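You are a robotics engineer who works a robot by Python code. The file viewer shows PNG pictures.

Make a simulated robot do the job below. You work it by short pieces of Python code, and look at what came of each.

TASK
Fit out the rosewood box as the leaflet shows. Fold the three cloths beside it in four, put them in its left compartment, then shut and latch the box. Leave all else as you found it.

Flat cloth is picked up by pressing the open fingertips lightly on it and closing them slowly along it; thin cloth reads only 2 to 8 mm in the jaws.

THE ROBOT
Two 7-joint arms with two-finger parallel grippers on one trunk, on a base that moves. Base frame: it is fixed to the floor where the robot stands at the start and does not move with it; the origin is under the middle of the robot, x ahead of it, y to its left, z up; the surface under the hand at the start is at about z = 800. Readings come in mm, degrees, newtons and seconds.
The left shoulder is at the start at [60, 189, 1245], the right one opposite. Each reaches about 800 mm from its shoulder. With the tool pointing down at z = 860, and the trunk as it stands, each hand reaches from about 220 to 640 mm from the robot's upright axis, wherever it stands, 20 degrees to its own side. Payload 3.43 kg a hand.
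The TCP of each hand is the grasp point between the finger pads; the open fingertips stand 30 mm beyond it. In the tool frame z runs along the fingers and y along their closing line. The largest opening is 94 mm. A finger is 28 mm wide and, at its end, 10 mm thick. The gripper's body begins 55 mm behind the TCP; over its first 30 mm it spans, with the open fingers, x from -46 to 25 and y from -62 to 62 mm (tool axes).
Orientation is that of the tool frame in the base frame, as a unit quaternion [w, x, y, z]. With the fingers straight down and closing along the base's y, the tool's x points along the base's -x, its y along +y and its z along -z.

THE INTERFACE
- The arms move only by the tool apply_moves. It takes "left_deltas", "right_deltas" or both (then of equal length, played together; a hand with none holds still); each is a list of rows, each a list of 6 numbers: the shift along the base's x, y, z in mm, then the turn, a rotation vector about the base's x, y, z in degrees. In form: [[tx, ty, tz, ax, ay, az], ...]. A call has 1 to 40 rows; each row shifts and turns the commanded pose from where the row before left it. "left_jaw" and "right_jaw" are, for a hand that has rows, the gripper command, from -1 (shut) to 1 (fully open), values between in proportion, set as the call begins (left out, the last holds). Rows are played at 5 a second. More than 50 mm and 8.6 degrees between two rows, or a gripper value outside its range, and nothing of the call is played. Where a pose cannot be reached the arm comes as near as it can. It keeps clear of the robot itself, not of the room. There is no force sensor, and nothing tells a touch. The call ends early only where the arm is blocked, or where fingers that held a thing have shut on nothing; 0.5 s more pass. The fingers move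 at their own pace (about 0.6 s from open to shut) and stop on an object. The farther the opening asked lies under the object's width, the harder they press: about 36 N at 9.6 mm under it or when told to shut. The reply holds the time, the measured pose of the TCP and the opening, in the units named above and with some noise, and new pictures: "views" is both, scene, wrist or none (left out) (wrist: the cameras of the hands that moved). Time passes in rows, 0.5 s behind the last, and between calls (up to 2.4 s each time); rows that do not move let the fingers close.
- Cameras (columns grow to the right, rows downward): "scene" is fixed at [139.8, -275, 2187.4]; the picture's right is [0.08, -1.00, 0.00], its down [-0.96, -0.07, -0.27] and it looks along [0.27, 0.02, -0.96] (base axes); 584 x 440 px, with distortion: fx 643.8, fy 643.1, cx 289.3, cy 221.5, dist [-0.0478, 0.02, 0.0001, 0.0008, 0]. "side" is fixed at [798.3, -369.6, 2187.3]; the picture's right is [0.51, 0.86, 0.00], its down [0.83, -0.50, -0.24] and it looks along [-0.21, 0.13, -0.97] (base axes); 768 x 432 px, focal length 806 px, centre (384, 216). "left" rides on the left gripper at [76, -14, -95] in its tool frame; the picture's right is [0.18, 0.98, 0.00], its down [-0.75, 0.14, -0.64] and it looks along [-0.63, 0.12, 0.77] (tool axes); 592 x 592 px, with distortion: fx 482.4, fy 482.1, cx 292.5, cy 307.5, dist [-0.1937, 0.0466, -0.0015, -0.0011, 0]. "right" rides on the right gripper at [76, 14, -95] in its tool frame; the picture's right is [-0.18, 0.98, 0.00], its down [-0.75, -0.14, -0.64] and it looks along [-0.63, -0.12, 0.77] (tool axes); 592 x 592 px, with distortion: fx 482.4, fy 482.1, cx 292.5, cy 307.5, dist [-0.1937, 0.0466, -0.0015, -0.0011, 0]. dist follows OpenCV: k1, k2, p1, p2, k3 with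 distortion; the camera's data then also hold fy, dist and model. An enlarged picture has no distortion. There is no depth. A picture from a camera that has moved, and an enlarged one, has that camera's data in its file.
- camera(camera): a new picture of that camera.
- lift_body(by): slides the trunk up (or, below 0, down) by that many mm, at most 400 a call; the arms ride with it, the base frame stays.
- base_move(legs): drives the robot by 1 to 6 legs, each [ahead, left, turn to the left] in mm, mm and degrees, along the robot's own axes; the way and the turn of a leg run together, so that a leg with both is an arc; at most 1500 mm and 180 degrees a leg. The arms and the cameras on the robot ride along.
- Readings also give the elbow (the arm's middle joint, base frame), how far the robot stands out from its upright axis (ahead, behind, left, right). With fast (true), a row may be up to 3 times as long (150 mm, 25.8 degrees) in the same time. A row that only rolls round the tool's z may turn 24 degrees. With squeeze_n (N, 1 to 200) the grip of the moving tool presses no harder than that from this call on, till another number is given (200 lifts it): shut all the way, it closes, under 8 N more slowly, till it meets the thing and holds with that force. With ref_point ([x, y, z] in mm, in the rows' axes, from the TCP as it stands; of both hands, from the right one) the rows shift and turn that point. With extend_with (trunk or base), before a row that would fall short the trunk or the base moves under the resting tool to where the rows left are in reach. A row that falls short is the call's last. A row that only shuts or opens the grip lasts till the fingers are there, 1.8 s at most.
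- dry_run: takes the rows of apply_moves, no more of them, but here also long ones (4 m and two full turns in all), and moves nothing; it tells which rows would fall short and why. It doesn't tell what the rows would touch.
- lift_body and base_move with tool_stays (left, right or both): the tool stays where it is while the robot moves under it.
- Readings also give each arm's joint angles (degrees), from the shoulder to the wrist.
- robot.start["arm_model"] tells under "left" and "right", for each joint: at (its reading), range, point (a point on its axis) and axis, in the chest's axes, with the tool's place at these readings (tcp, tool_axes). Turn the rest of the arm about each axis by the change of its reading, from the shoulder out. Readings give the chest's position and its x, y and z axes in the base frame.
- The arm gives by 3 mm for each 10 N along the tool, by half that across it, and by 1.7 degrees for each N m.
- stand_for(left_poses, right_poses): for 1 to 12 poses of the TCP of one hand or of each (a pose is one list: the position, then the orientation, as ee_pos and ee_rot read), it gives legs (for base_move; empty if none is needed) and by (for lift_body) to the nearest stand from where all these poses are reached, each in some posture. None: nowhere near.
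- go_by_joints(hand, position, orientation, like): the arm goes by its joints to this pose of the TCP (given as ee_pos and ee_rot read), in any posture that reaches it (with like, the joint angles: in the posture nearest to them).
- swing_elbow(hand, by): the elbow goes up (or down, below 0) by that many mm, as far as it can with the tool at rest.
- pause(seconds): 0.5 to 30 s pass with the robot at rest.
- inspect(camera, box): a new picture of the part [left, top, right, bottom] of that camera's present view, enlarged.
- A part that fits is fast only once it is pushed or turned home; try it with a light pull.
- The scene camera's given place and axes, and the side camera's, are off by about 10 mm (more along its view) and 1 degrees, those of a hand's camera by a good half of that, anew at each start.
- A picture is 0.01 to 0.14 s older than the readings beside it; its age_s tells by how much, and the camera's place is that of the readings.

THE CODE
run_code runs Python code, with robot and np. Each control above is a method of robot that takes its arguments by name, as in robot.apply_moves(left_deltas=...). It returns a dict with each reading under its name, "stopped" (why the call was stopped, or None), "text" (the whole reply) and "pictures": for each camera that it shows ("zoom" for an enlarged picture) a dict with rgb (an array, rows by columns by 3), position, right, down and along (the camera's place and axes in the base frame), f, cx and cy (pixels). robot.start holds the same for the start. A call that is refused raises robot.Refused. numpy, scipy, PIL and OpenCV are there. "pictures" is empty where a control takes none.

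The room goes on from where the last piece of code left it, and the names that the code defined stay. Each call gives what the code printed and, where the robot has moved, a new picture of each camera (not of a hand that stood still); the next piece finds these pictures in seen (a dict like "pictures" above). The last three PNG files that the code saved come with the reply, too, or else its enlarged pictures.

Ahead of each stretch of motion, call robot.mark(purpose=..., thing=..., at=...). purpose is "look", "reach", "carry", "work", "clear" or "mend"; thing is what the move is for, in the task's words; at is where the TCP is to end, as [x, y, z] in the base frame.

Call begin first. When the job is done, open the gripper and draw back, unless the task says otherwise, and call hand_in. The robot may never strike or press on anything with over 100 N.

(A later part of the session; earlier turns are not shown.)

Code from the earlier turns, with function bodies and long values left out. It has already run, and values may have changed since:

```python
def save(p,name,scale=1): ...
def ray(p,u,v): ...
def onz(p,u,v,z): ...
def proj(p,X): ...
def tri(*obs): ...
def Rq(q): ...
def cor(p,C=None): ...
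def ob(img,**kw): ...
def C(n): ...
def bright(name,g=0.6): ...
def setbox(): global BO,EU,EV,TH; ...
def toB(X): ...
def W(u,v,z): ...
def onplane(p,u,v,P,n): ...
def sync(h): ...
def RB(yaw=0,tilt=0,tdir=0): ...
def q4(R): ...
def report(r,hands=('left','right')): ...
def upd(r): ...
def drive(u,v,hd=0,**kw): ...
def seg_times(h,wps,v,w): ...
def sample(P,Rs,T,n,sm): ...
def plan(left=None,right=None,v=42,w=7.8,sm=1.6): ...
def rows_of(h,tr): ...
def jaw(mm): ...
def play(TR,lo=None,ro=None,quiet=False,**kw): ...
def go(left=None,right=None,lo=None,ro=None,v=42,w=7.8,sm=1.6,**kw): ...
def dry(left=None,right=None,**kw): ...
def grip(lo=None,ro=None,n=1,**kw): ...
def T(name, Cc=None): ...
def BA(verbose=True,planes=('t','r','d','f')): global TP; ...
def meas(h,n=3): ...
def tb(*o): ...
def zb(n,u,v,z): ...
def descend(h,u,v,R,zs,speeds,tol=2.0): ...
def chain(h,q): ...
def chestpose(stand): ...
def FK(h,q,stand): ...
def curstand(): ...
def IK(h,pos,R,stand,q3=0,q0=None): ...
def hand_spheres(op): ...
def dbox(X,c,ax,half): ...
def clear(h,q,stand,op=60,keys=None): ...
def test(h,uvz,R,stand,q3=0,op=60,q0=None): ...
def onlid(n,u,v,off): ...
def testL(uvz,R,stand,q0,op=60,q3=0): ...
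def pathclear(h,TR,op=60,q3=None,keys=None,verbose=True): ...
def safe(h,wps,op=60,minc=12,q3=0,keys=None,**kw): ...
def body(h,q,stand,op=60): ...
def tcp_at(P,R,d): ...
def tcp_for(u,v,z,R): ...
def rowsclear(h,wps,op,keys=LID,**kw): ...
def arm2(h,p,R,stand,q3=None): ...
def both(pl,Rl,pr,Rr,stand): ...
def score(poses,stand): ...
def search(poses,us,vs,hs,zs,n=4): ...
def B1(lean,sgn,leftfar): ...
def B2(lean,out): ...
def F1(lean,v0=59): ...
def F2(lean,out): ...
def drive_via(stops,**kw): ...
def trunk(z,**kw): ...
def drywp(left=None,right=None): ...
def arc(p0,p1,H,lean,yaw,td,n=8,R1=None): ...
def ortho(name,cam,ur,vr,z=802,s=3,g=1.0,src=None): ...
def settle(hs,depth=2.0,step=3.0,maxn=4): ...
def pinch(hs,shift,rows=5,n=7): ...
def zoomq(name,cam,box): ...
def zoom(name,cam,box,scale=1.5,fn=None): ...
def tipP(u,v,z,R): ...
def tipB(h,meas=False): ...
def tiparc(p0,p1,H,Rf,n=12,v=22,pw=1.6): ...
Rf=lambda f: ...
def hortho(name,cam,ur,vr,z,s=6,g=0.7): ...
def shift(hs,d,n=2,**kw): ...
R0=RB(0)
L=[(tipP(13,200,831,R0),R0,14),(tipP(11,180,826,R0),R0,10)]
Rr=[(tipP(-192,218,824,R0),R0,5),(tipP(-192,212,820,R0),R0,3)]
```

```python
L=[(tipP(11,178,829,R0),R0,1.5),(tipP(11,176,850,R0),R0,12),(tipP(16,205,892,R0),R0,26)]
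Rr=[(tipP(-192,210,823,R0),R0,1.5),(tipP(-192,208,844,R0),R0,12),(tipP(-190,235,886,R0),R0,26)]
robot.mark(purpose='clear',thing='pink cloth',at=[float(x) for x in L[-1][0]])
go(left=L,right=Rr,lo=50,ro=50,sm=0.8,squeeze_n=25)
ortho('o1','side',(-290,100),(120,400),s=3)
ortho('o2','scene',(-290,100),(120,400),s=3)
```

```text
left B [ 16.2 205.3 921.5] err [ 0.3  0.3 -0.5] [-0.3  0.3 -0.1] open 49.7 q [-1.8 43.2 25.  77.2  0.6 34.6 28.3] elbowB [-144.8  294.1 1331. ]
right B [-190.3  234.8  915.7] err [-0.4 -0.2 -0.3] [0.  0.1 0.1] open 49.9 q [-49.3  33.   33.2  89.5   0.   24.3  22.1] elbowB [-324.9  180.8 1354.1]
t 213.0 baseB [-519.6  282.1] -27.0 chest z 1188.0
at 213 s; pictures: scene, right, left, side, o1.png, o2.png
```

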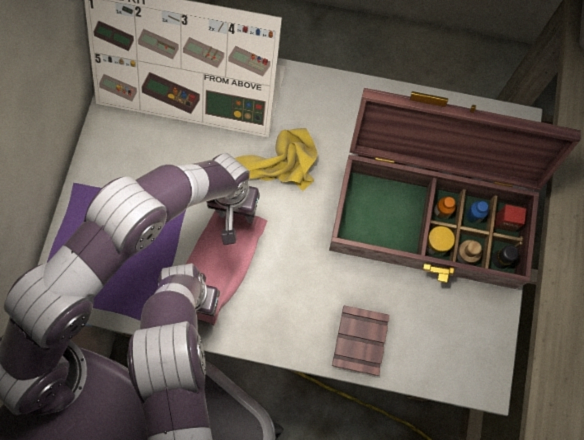

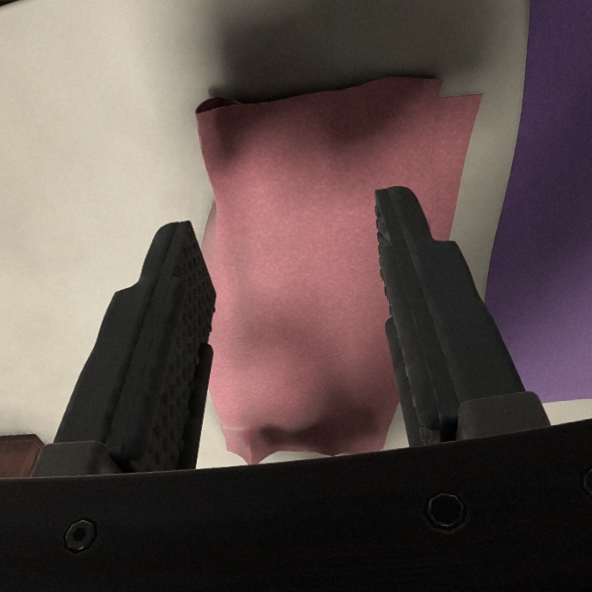

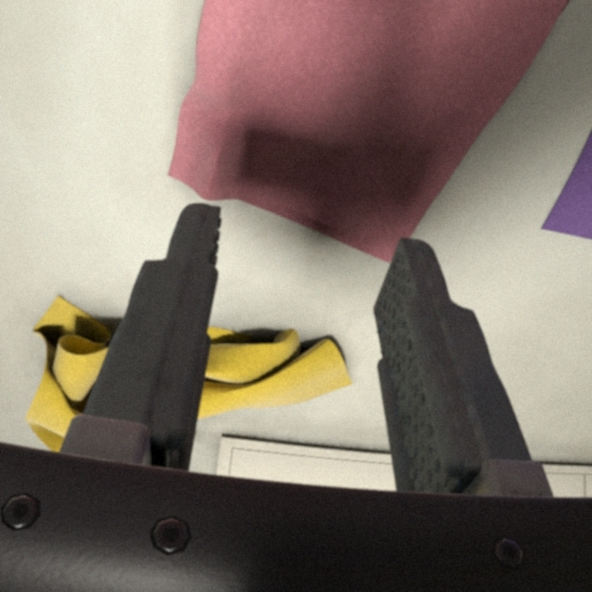

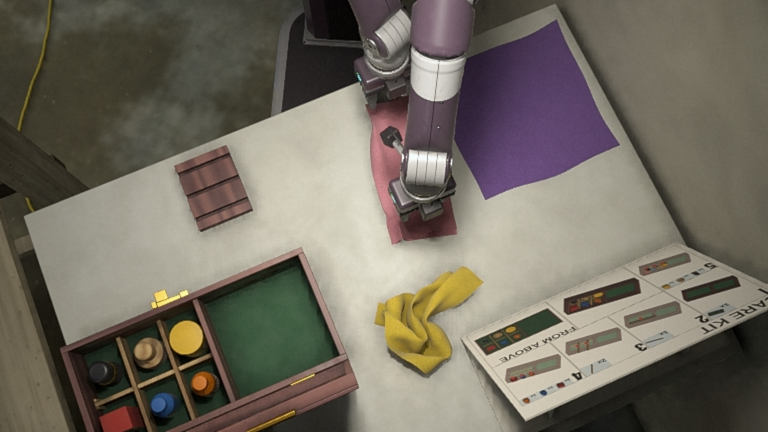

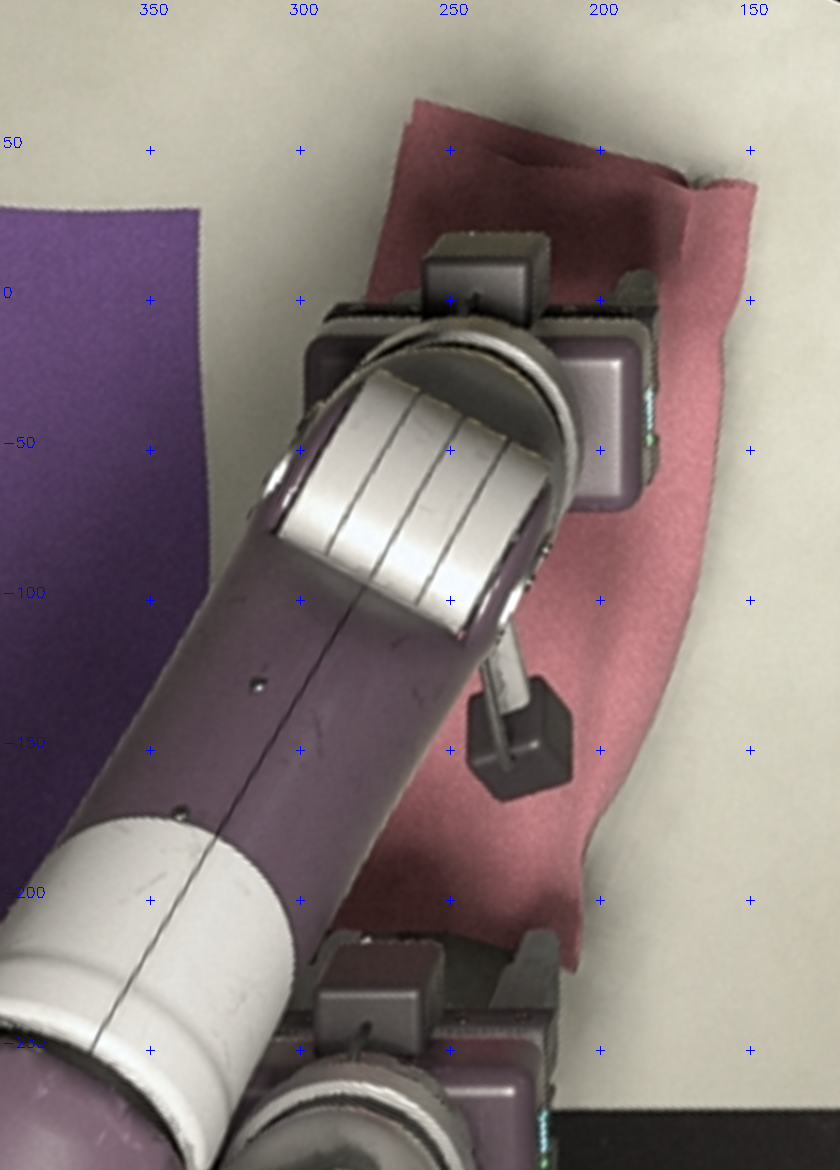

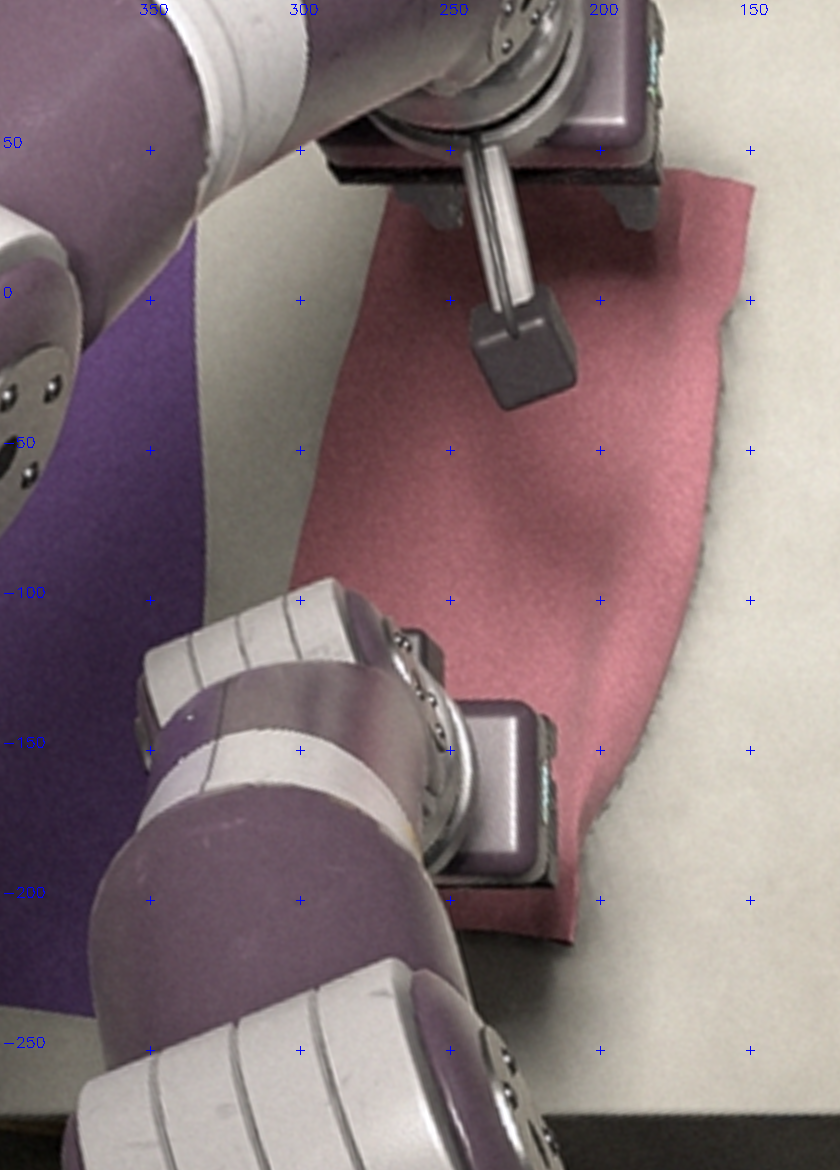

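```python
hortho('o1','right',(-260,100),(130,350),804,s=3,g=0.7)
hortho('o2','left',(-100,100),(130,350),810,s=3,g=0.8)
```

```text
at 213 s; pictures: o1.png, o2.png
```

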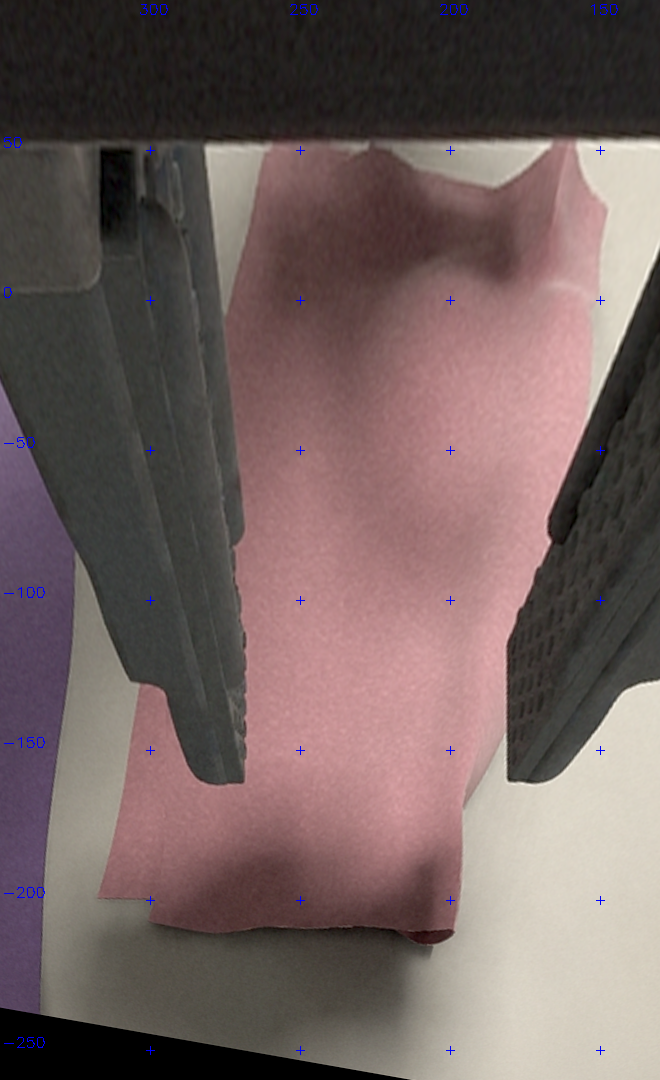

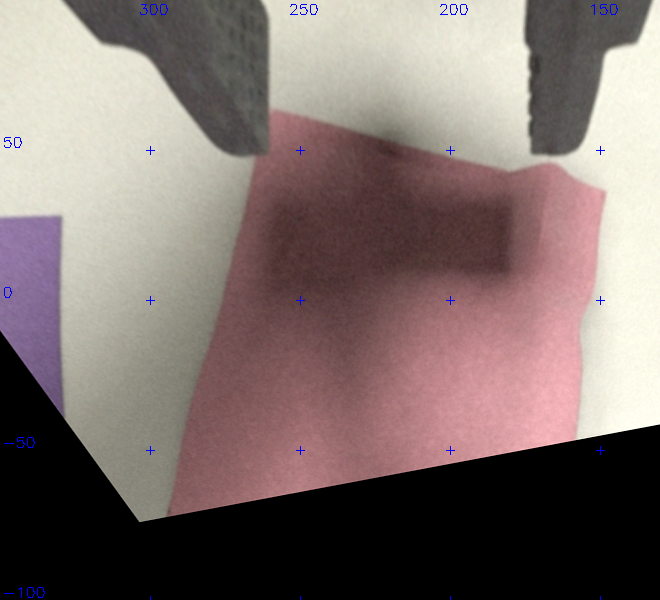

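```python
def relto(stand_new,u,v,yaw):
    """B pose now that becomes (u,v,yaw) after driving to stand_new"""
    cu,cv,ch,_=curstand()
    su,sv,sh=stand_new
    a=np.radians(ch-sh); d=np.array([u-su,v-sv])
    return cu+d[0]*np.cos(a)-d[1]*np.sin(a), cv+d[0]*np.sin(a)+d[1]*np.cos(a), yaw+(ch-sh)
S2=(-455,150,0)
ul,vl,yl=relto(S2,-60,400,15); ur,vr,yr=relto(S2,-88,226,80.5)
print(ul,vl,yl,ur,vr,yr)
Rl=RB(yl); Rp=RB(yr)
L=[(tipP(ul,vl,940,Rl),Rl)]
Rr=[(tipP(ur,vr,885,Rp),Rp)]
print(drywp(left=L,right=Rr))
st=S2+(1188,)
for (u,v,z,R) in [(-80,230,800,RB(80.5)),(-80,230,960,RB(80.5)),(40,80,1000,RB(30)),(100,-20,1000,RB(0)),(100,-20,910,RB(0)),(100,-138,830,RB(0,10,90))]:
    print(both(tipP(-60,400,940,RB(15)),RB(15),tipP(u,v,z,R),R,st))
```

```text
-51.55580833961744 327.0455919314044 -12.047383121553487 -155.61600265458577 184.80819896060004 53.45261687844651
every row is in reach
True
{'reach': np.float64(142.2748482410334), 'arms': np.float64(69.13894769720218), 'trunk': np.float64(152.85219998462003), 'j6': np.float64(29.37987711876798), 'wall': np.float64(165.7718570329685)}
{'reach': np.float64(169.49361015743693), 'arms': np.float64(59.3924359157577), 'trunk': np.float64(153.3022978692725), 'j6': np.float64(17.146244222008555), 'wall': np.float64(165.7718570329685)}
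{'reach': np.float64(130.03894672181002), 'arms': np.float64(212.35946385083056), 'trunk': np.float64(158.12365503796792), 'j6': np.float64(6.485970863321292), 'wall': np.float64(165.7718570329685)}
{'reach': np.float64(85.81911094273653), 'arms': np.float64(268.00000000000006), 'trunk': np.float64(158.12365503796792), 'j6': np.float64(-0.035909361752530344), 'wall': np.float64(165.7718570329685)}
{'reach': np.float64(86.17983200355661), 'arms': np.float64(268.00000000000006), 'trunk': np.float64(158.12365503796792), 'j6': np.float64(10.37635147664868), 'wall': np.float64(165.7718570329685)}
{'reach': np.float64(53.79603052593063), 'arms': np.float64(268.00000000000006), 'trunk': np.float64(158.12365503796792), 'j6': np.float64(9.238595352796764), 'wall': np.float64(165.7718570329685)}
at 213 s; pictures: scene, side
```

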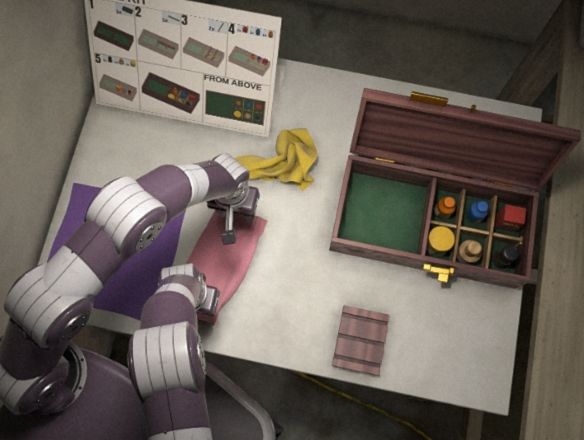

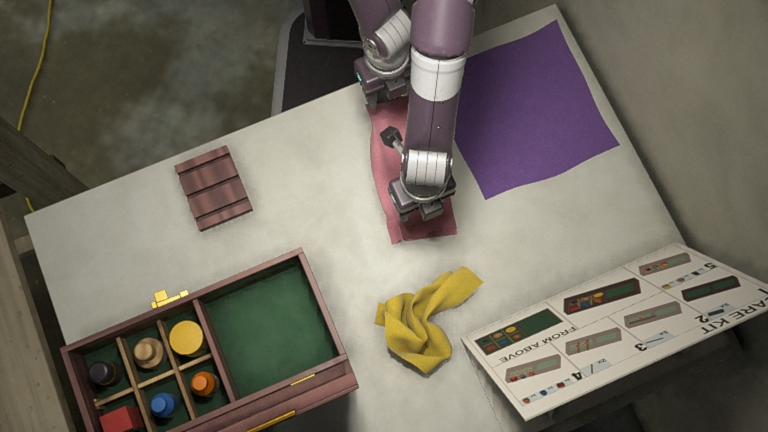

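```python
robot.mark(purpose='reach',thing='pink cloth',at=[float(x) for x in tipP(-80,230,800,RB(80.5))])
go(left=L,right=Rr,ro=60,lo=36)
drive(*S2)
print(curstand(),tipB('left'),tipB('right'))
ortho('o1','side',(-290,100),(120,400),s=3)
hortho('o2','right',(-240,90),(130,350),804,s=3,g=0.7)
```

```text
left B [-52.  326.9 969.2] err [-0.5 -0.  -0.8] [-0.2  0.   0.2] open 35.6 q [ 10.6  18.9  33.4 103.6   0.5  24.    4.3] elbowB [-190.3  367.5 1407.8]
right B [-155.6  184.1  914.8] err [-0.1 -0.7 -0.2] [0.2 0.2 0. ] open 59.8 q [-40.6  35.9  31.5  85.5   0.5  27.2 -40.4] elbowB [-306.3  147.6 1346.1]
t 215.2 baseB [-519.6  282. ] -27.0 chest z 1188.0
leg [  94.6 -114.3   27. ]
left B [-58.4 401.7 969.4] err [0. 0. 0.] [0. 0. 0.] open 35.6 q [ 10.5  18.9  33.4 103.6   0.3  24.    4.4] elbowB [-200.3  375.3 1408. ]
right B [-86.2 228.1 915. ] err [0. 0. 0.] [0. 0. 0.] open 59.8 q [-40.7  35.9  31.5  85.5   0.4  27.2 -40.2] elbowB [-203.4  126.6 1346. ]
t 217.6 baseB [-456.9  149.6] -0.3 chest z 1188.0
(np.float64(-453.9050502406886), np.float64(152.69925222201337), np.float64(-0.34738312155348794), np.float64(1188.0)) [-58.4 401.6 939.4] [-86.3 228.1 885. ]
at 218 s; pictures: scene, right, left, side, o1.png, o2.png
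```

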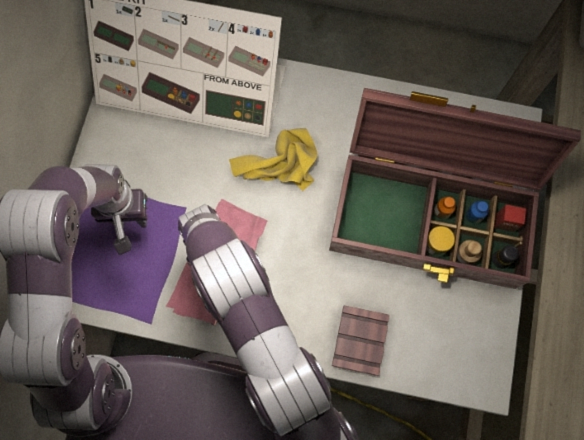

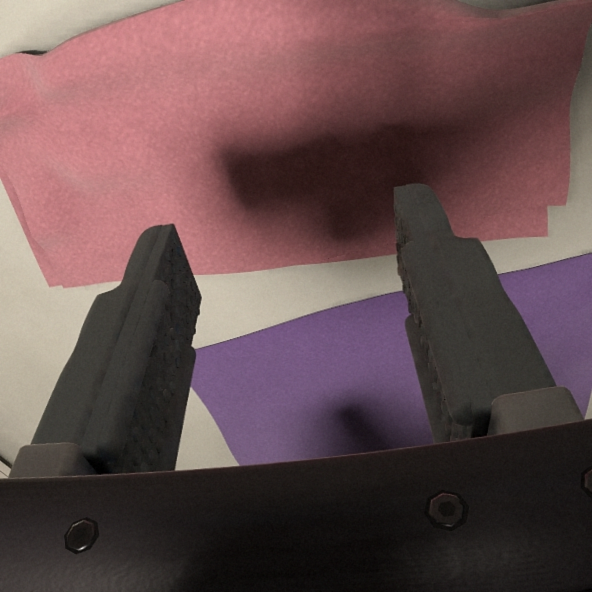

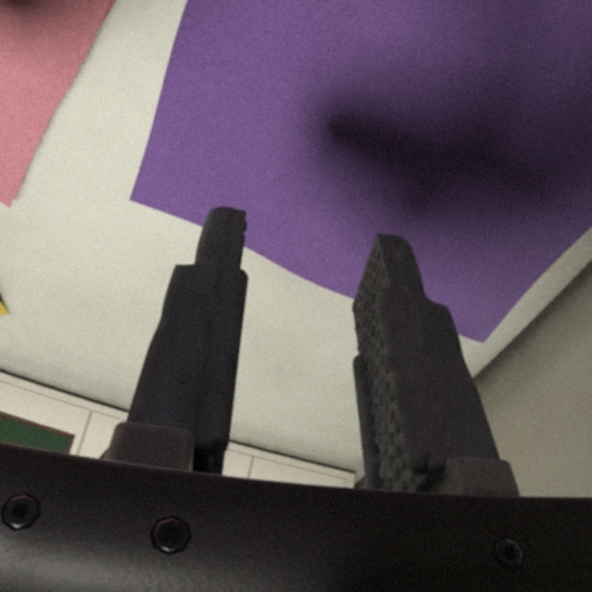

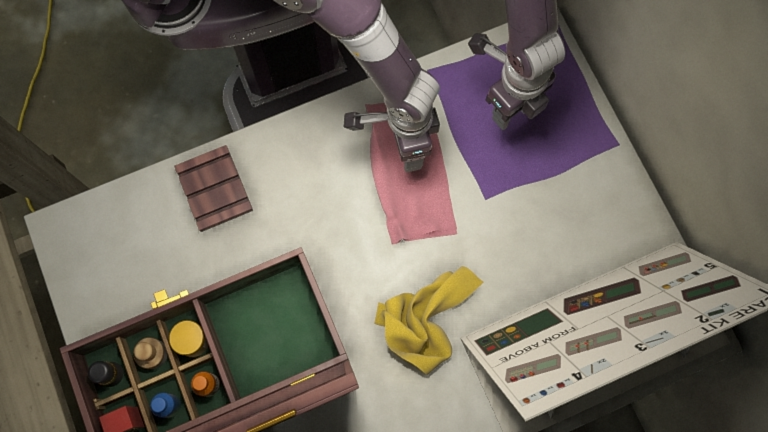

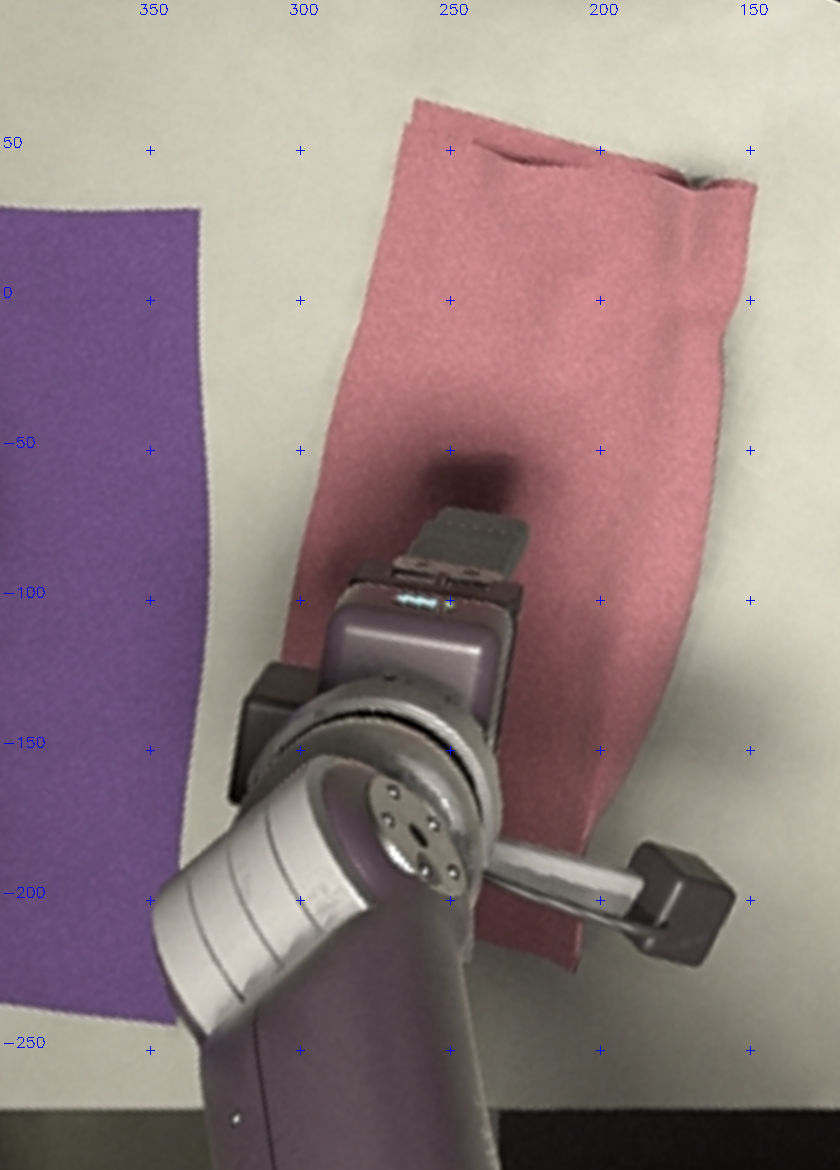

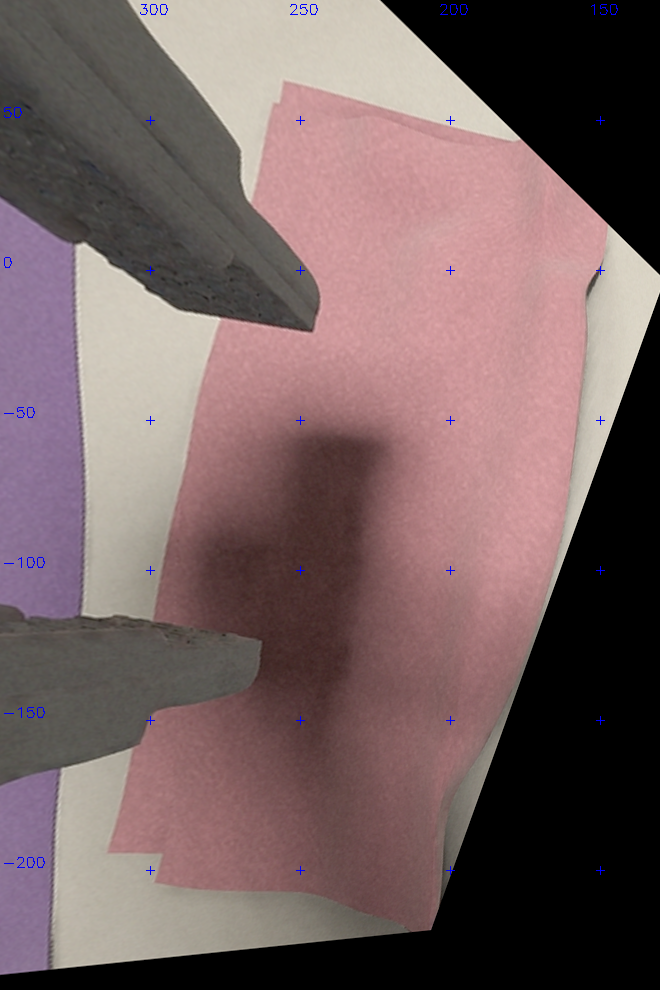

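```python
Rp=RB(79.5)
go(right=[(tipP(-79,229,830,Rp),Rp,30),(tipP(-79,229,809,Rp),Rp,12),(tipP(-79,229,799,Rp),Rp,4)],sm=0.9)
settle(['right'],depth=3.0)
robot.mark(purpose='work',thing='pink cloth',at=[float(x) for x in tipP(-79,229,800,Rp)])
pinch(['right'],{'right':0*EV},rows=12)
zoom('z1','right',[100,20,500,400],1.4); bright('z1',0.6)
```

```text
right B [-79.2 229.  829.8] err [-0.2  0.   0.8] [-0.2  0.   0.1] open 59.8 q [-40.2  50.   32.9  76.2  -0.1  21.  -39.5] elbowB [-179.9  145.1 1276. ]
t 219.1 baseB [-456.9  149.7] -0.3 chest z 1188.1
{'right': (829.5, np.float64(3.5))}
right B [-78.6 229.6 829.6] err [0.5 0.5 3.6] [ 0.  -0.3  0.1] open 10.6 q [-40.3  50.   32.9  76.1  -0.3  20.7 -39.3] elbowB [-179.8  145.1 1276. ]
t 225.7 baseB [-456.9  149.7] -0.3 chest z 1188.1
at 226 s; pictures: scene, right, side, z1.png
```

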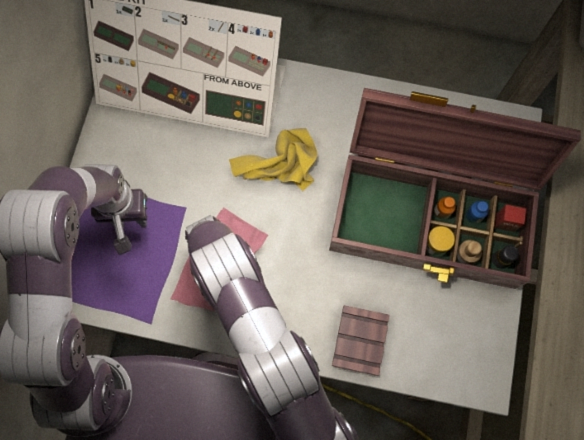

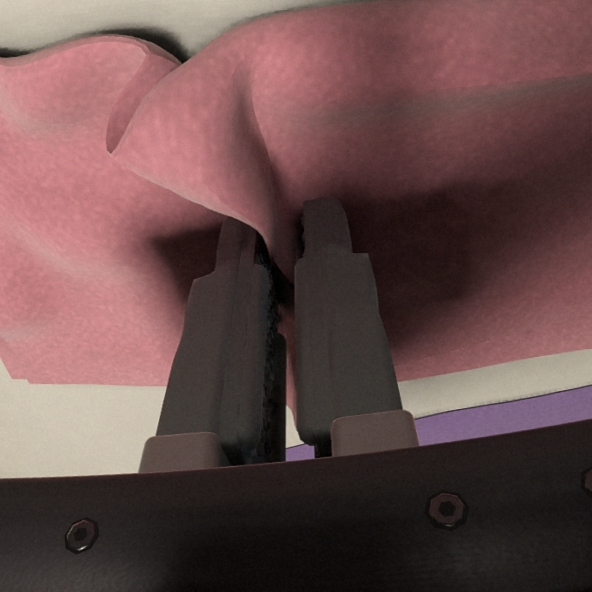

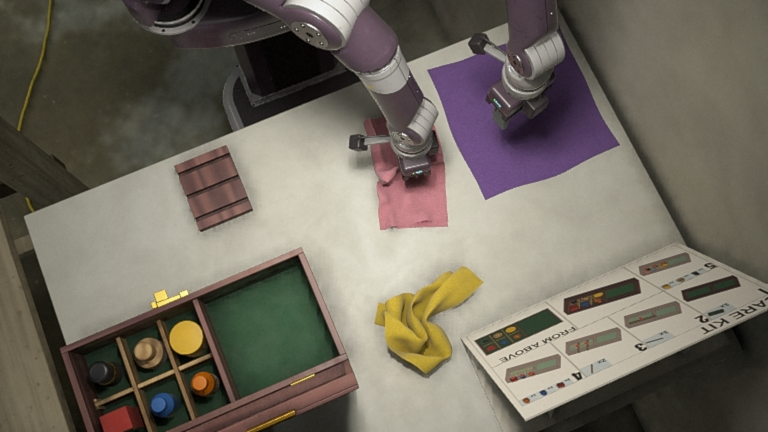

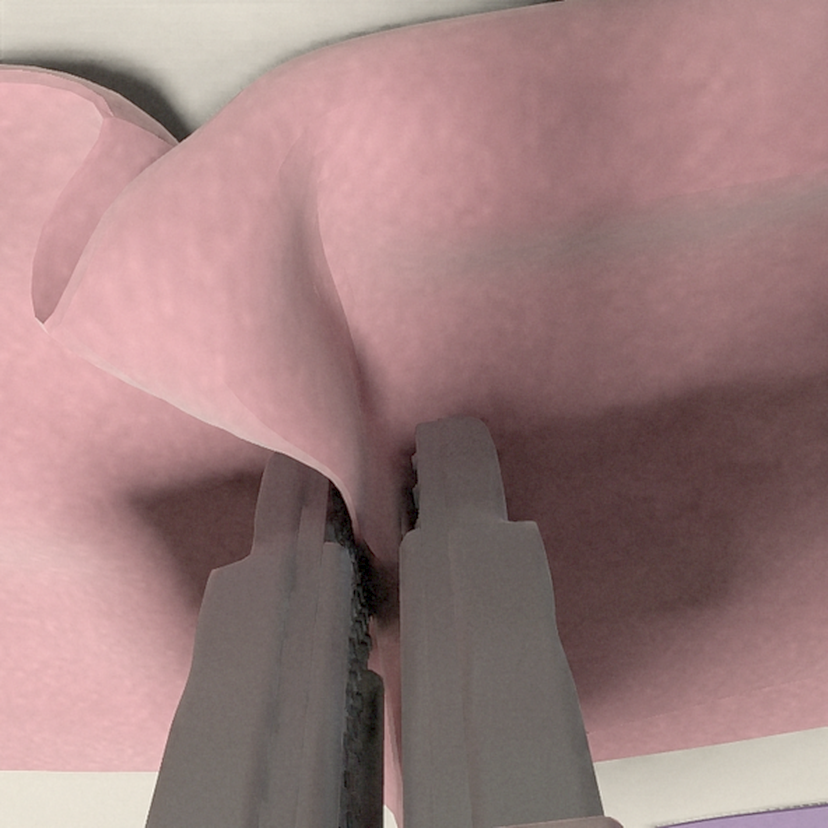

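```python
grip(ro=0,n=3,squeeze_n=30)
ortho('o1','side',(-290,100),(120,400),s=3)
zoom('z1','right',[0,0,592,480],1.4); bright('z1',0.6)
```

```text
right B [-78.4 229.5 829.6] err [0.7 0.4 3.6] [ 0.1 -0.2  0.2] open 2.5 q [-40.2  50.   32.9  76.1  -0.1  20.7 -39.6] elbowB [-179.8  145.1 1276. ]
t 226.5 baseB [-456.9  149.7] -0.3 chest z 1188.1
at 227 s; pictures: scene, right, side, o1.png, z1.png
```

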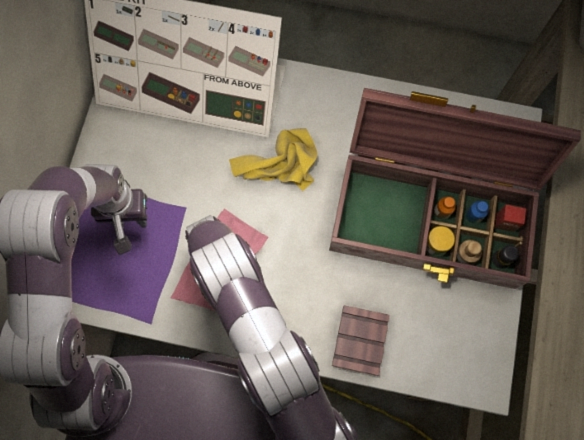

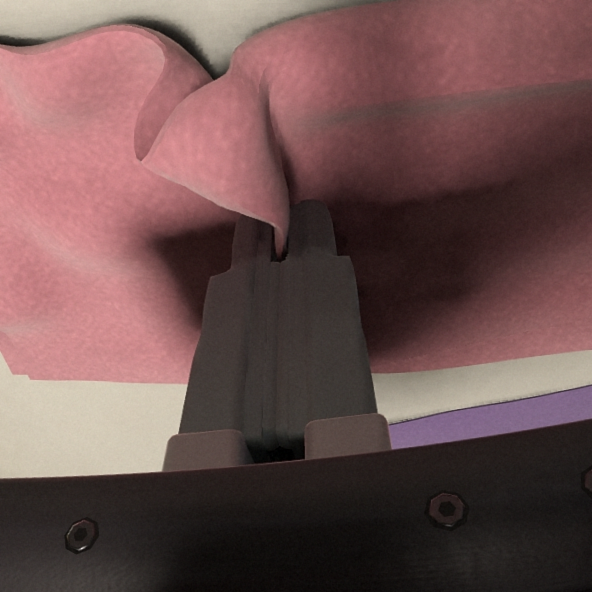

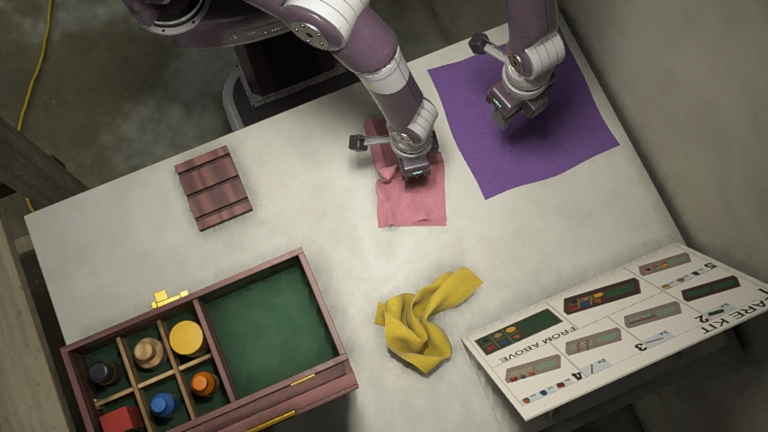

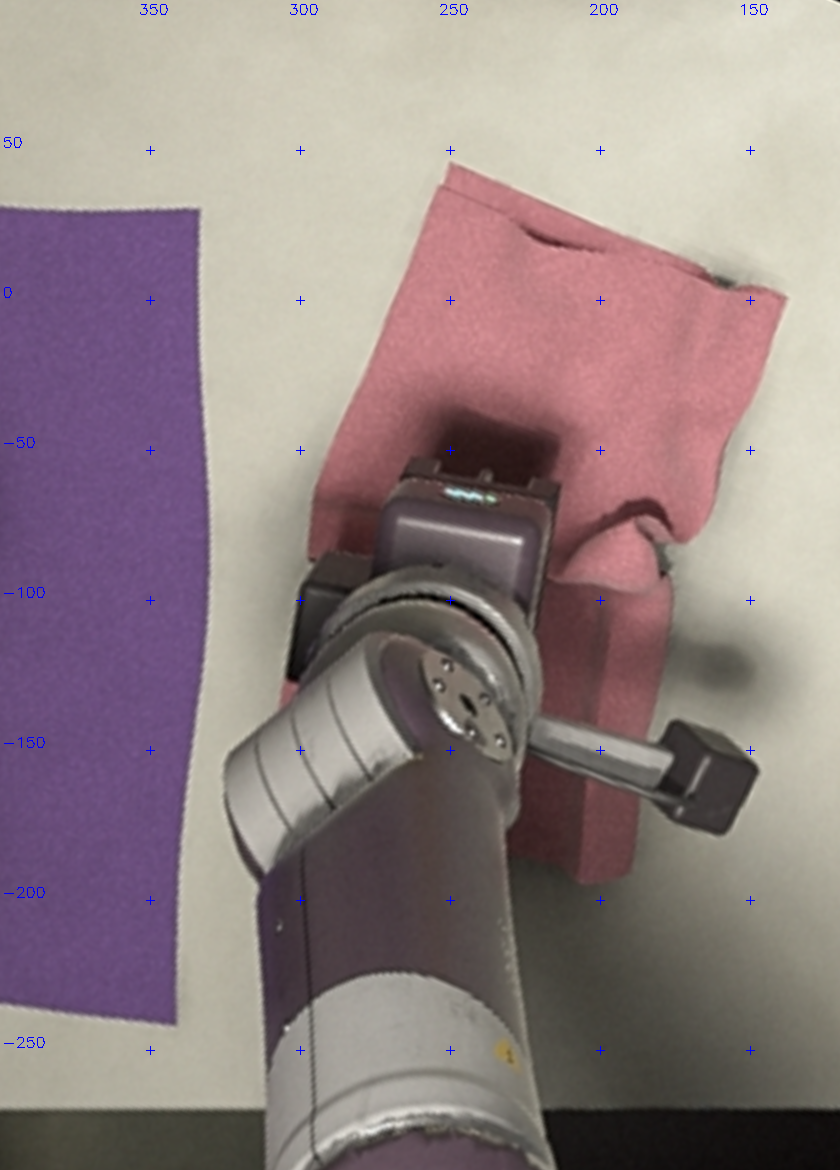

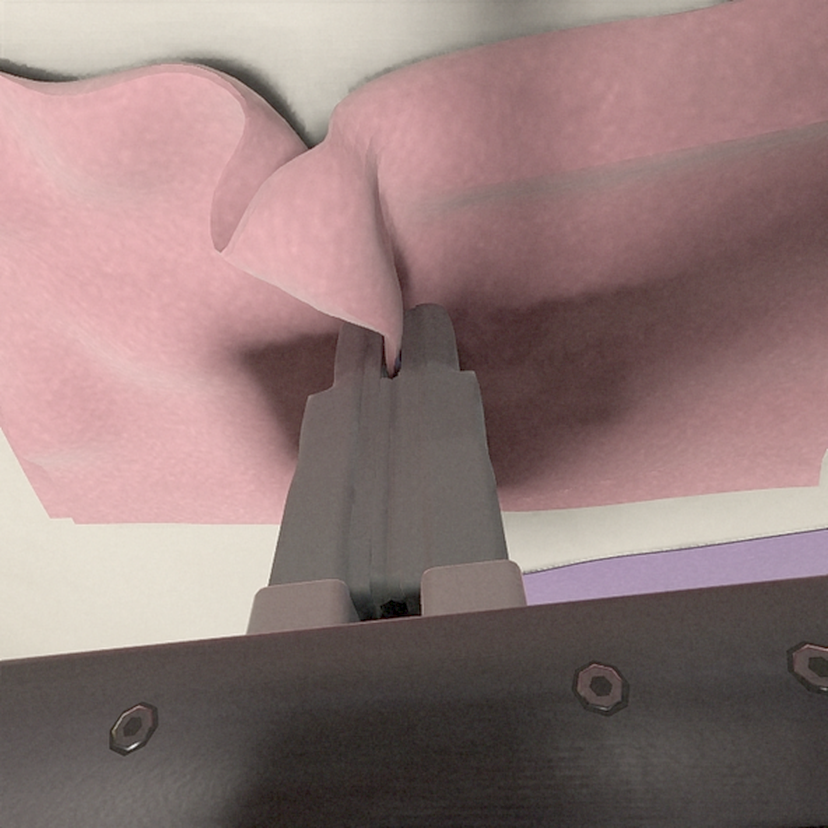

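```python
robot.mark(purpose='work',thing='pink cloth',at=[float(x) for x in tipP(-79,229,925,Rp)])
go(right=[(tipP(-79,229,815,Rp),Rp,8),(tipP(-79,229,868,Rp),Rp,16)],sm=0.9)
zoom('z1','side',[330,90,480,240],1.4); bright('z1',0.8)
zoom('z2','scene',[150,190,300,340],1.4); bright('z2',0.8)
```

```text
right B [-79.  228.2 898.2] err [-0.1 -0.8  0.2] [ 0.  -0.3  0.1] open 2.5 q [-40.2  38.9  31.8  83.1  -0.2  25.9 -39.5] elbowB [-197.   130.6 1332.1]
t 228.3 baseB [-456.9  149.7] -0.3 chest z 1187.9
at 228 s; pictures: scene, right, side, z1.png, z2.png
```

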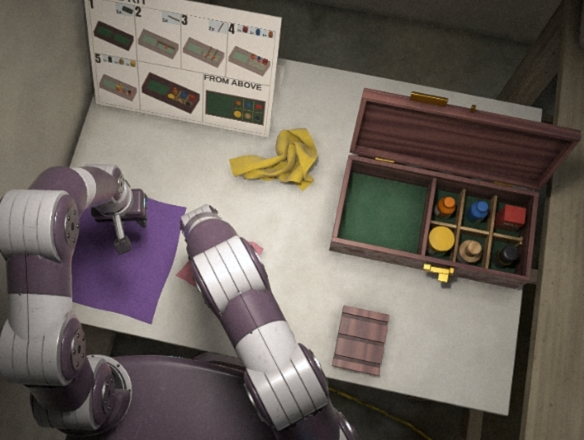

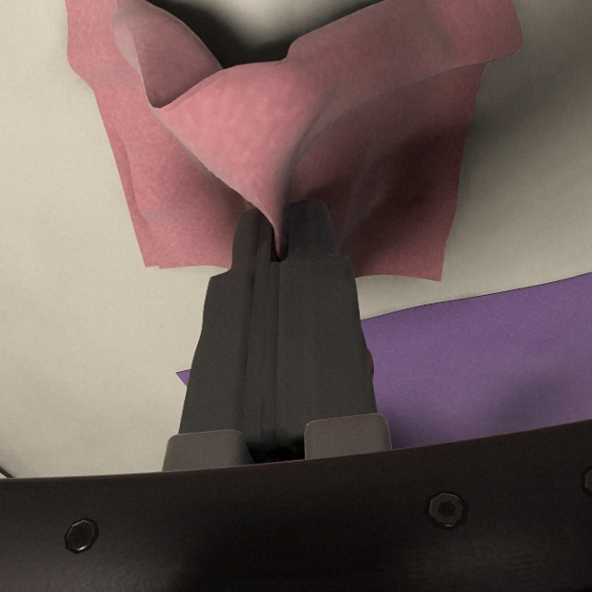

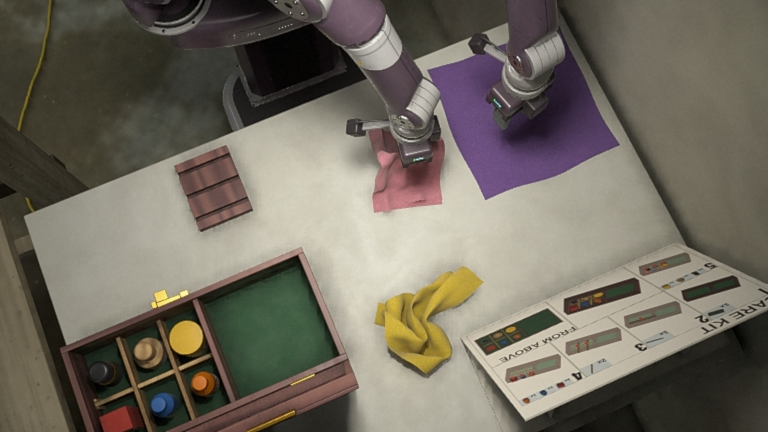

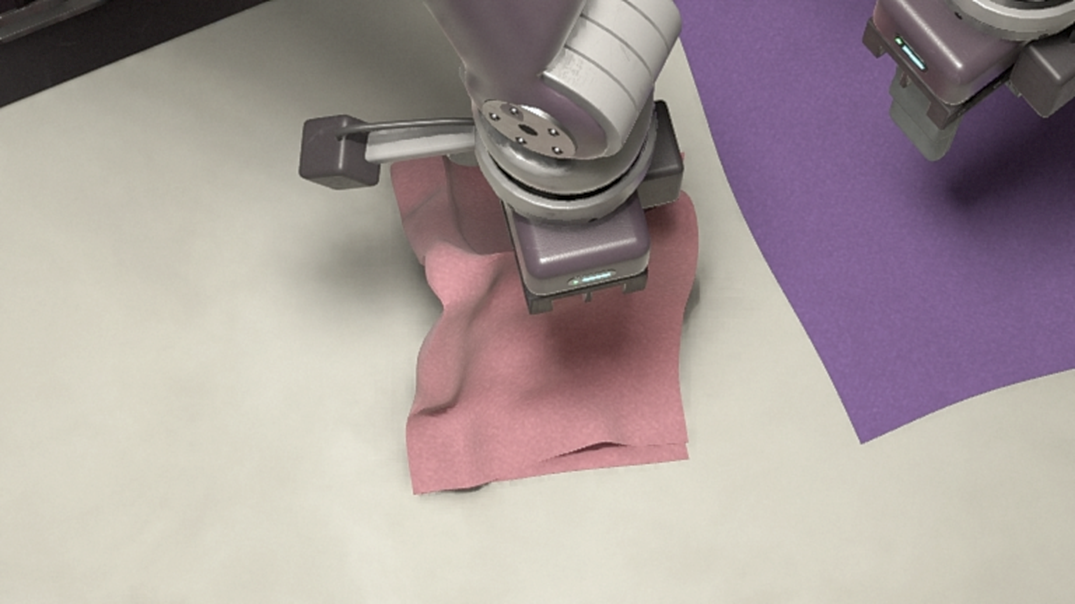

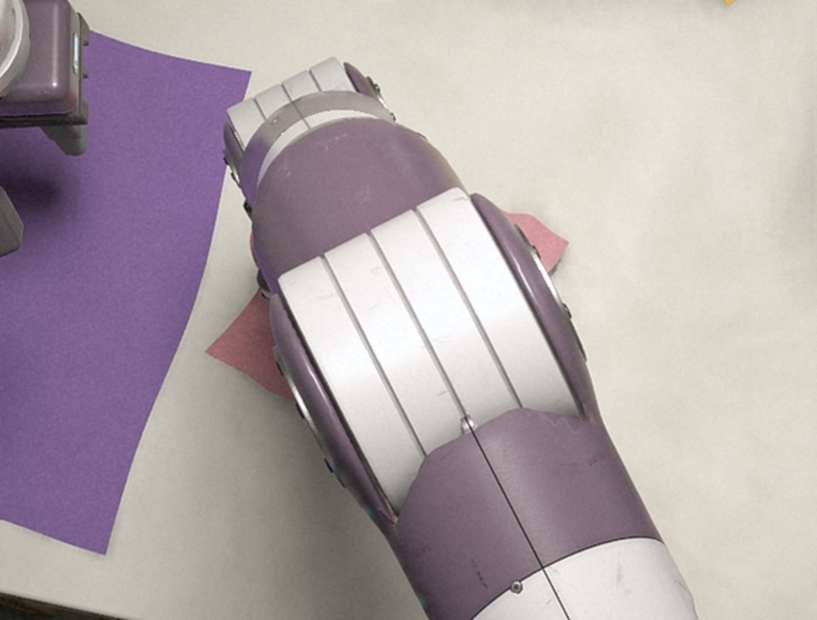

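```python
Rc=RB(0,7,0)
wp=[(tipP(-79,229,930,Rp),Rp,20),(tipP(-30,170,985,RB(52)),RB(52),30),(tipP(60,70,1003,RB(15,5,0)),RB(15,5,0),30),(tipP(99,-22,1003,Rc),Rc,22)]
print(rowsclear('right',wp,10))
if drywp(right=wp):
    robot.mark(purpose='carry',thing='pink cloth',at=[float(x) for x in tipP(99,-135,835,RB(0))])
    go(right=wp,sm=1.4)
    zoom('z1','side',[220,200,400,380],1.4); bright('z1',0.8)
    zoom('z2','scene',[300,110,460,270],1.4); bright('z2',0.8)
```

```text
292le/ha 301le/ha 310le/ha 313li/ha 297li/ha 276li/ha 258li/ha 238li/ha 216li/ha 195li/ha 175li/ha 157li/ha 145li/ha 132li/ha 121li/ha 113li/ha 106li/ha 104li/ha
every row is in reach
[292.5 300.9 310.4 312.8 296.9 276.5 257.6 237.5 216.1 195.2 174.9 157.3
 145.  132.4 120.9 112.6 106.4 104.2]
every row is in reach
right B [  95.7  -22.9 1032.6] err [ 0.3 -0.9 -0.2] [-0.1  0.2 -0.1] open 2.5 q [-2.  33.4 20.9 75.8 -0.4 43.   2.2] elbowB [-159.8  -29.8 1385. ]
t 232.7 baseB [-456.9  149.7] -0.3 chest z 1188.2
at 233 s; pictures: scene, right, side, z1.png, z2.png
```

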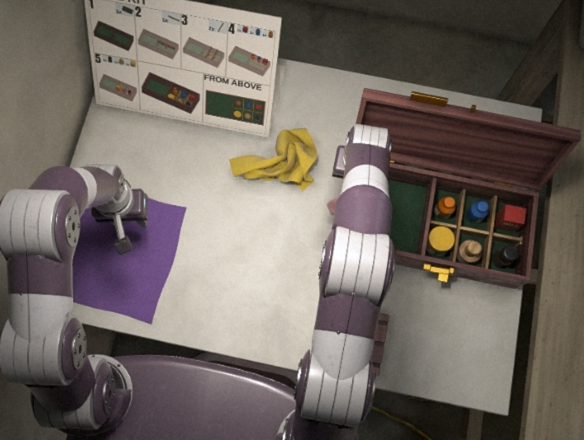

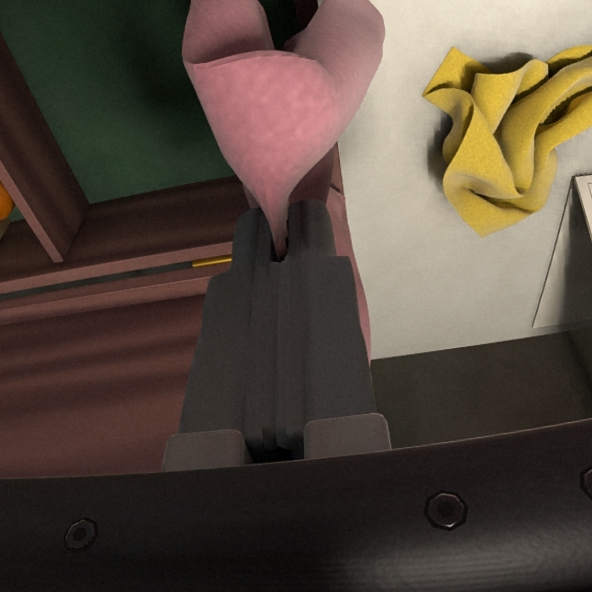

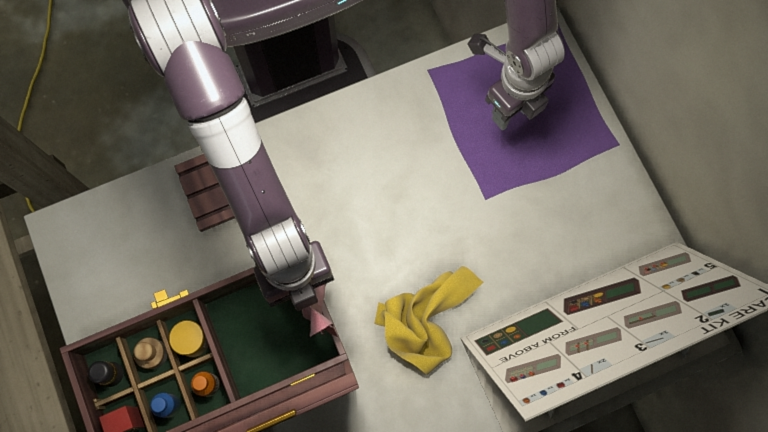

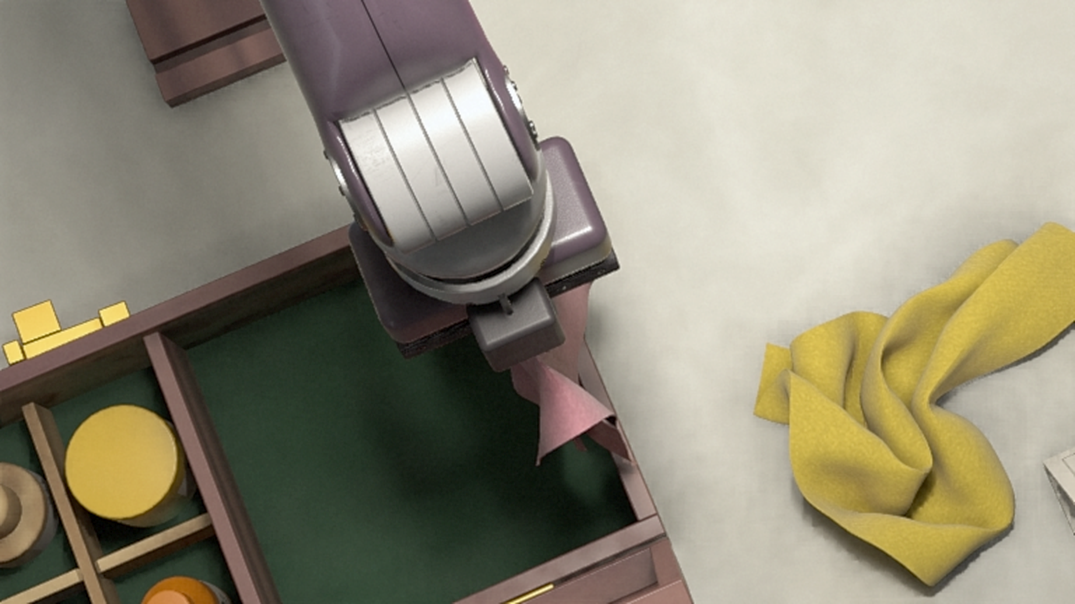

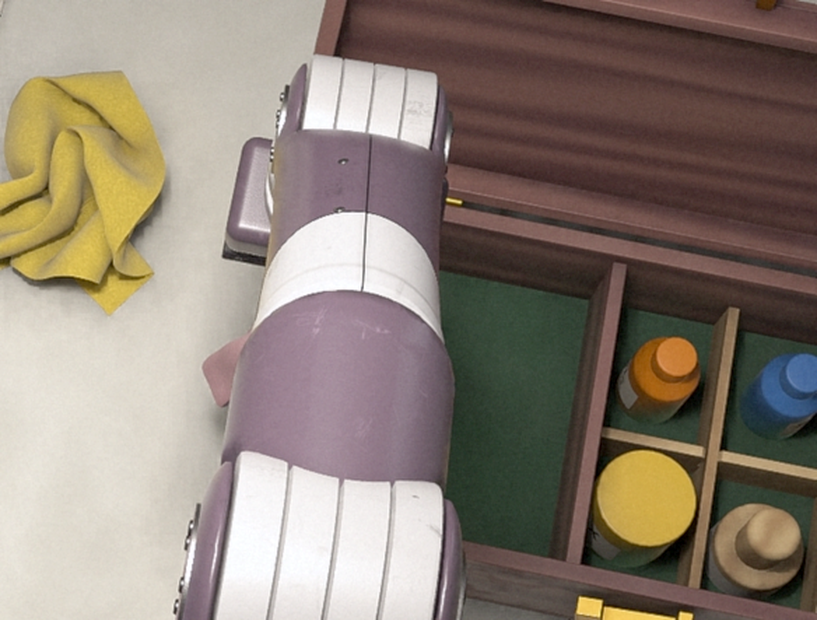

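```python
for z in (890,910,950): print(z,'scene corner',zb('z2',204,365,z),zb('z2',222,405,z),' side',zb('z1',630,460,z),zb('z1',590,285,z),zb('z1',583,450,z))
for z in (1000,1020): print(z,'side top',zb('z1',538,465,z),zb('z1',612,413,z))
zoom('z3','side',[285,265,355,355],1.3); bright('z3',0.7)
zoom('z4','right',[140,0,430,280],1.4); bright('z4',0.6)
```

```text
890 scene corner [ 75.6  24.6 890. ] [ 55.1  10.6 890. ]  side [161.   -1.5 890. ] [ 75.3  13.1 890. ] [147.7 -20.3 890. ]
910 scene corner [ 69.1  24.5 910. ] [ 49.   10.7 910. ]  side [163.4  -1.4 910. ] [ 79.  13. 910.] [150.3 -19.9 910. ]
950 scene corner [ 56.2  24.4 950. ] [ 36.7  11.  950. ]  side [168.2  -1.  950. ] [ 86.4  12.9 950. ] [155.5 -18.9 950. ]
1000 side top [ 160.2  -38.3 1000. ] [ 152.    0. 1000.]
1020 side top [ 162.8  -37.5 1020. ] [ 154.8    0.2 1020. ]
at 233 s; pictures: z3.png, z4.png
```

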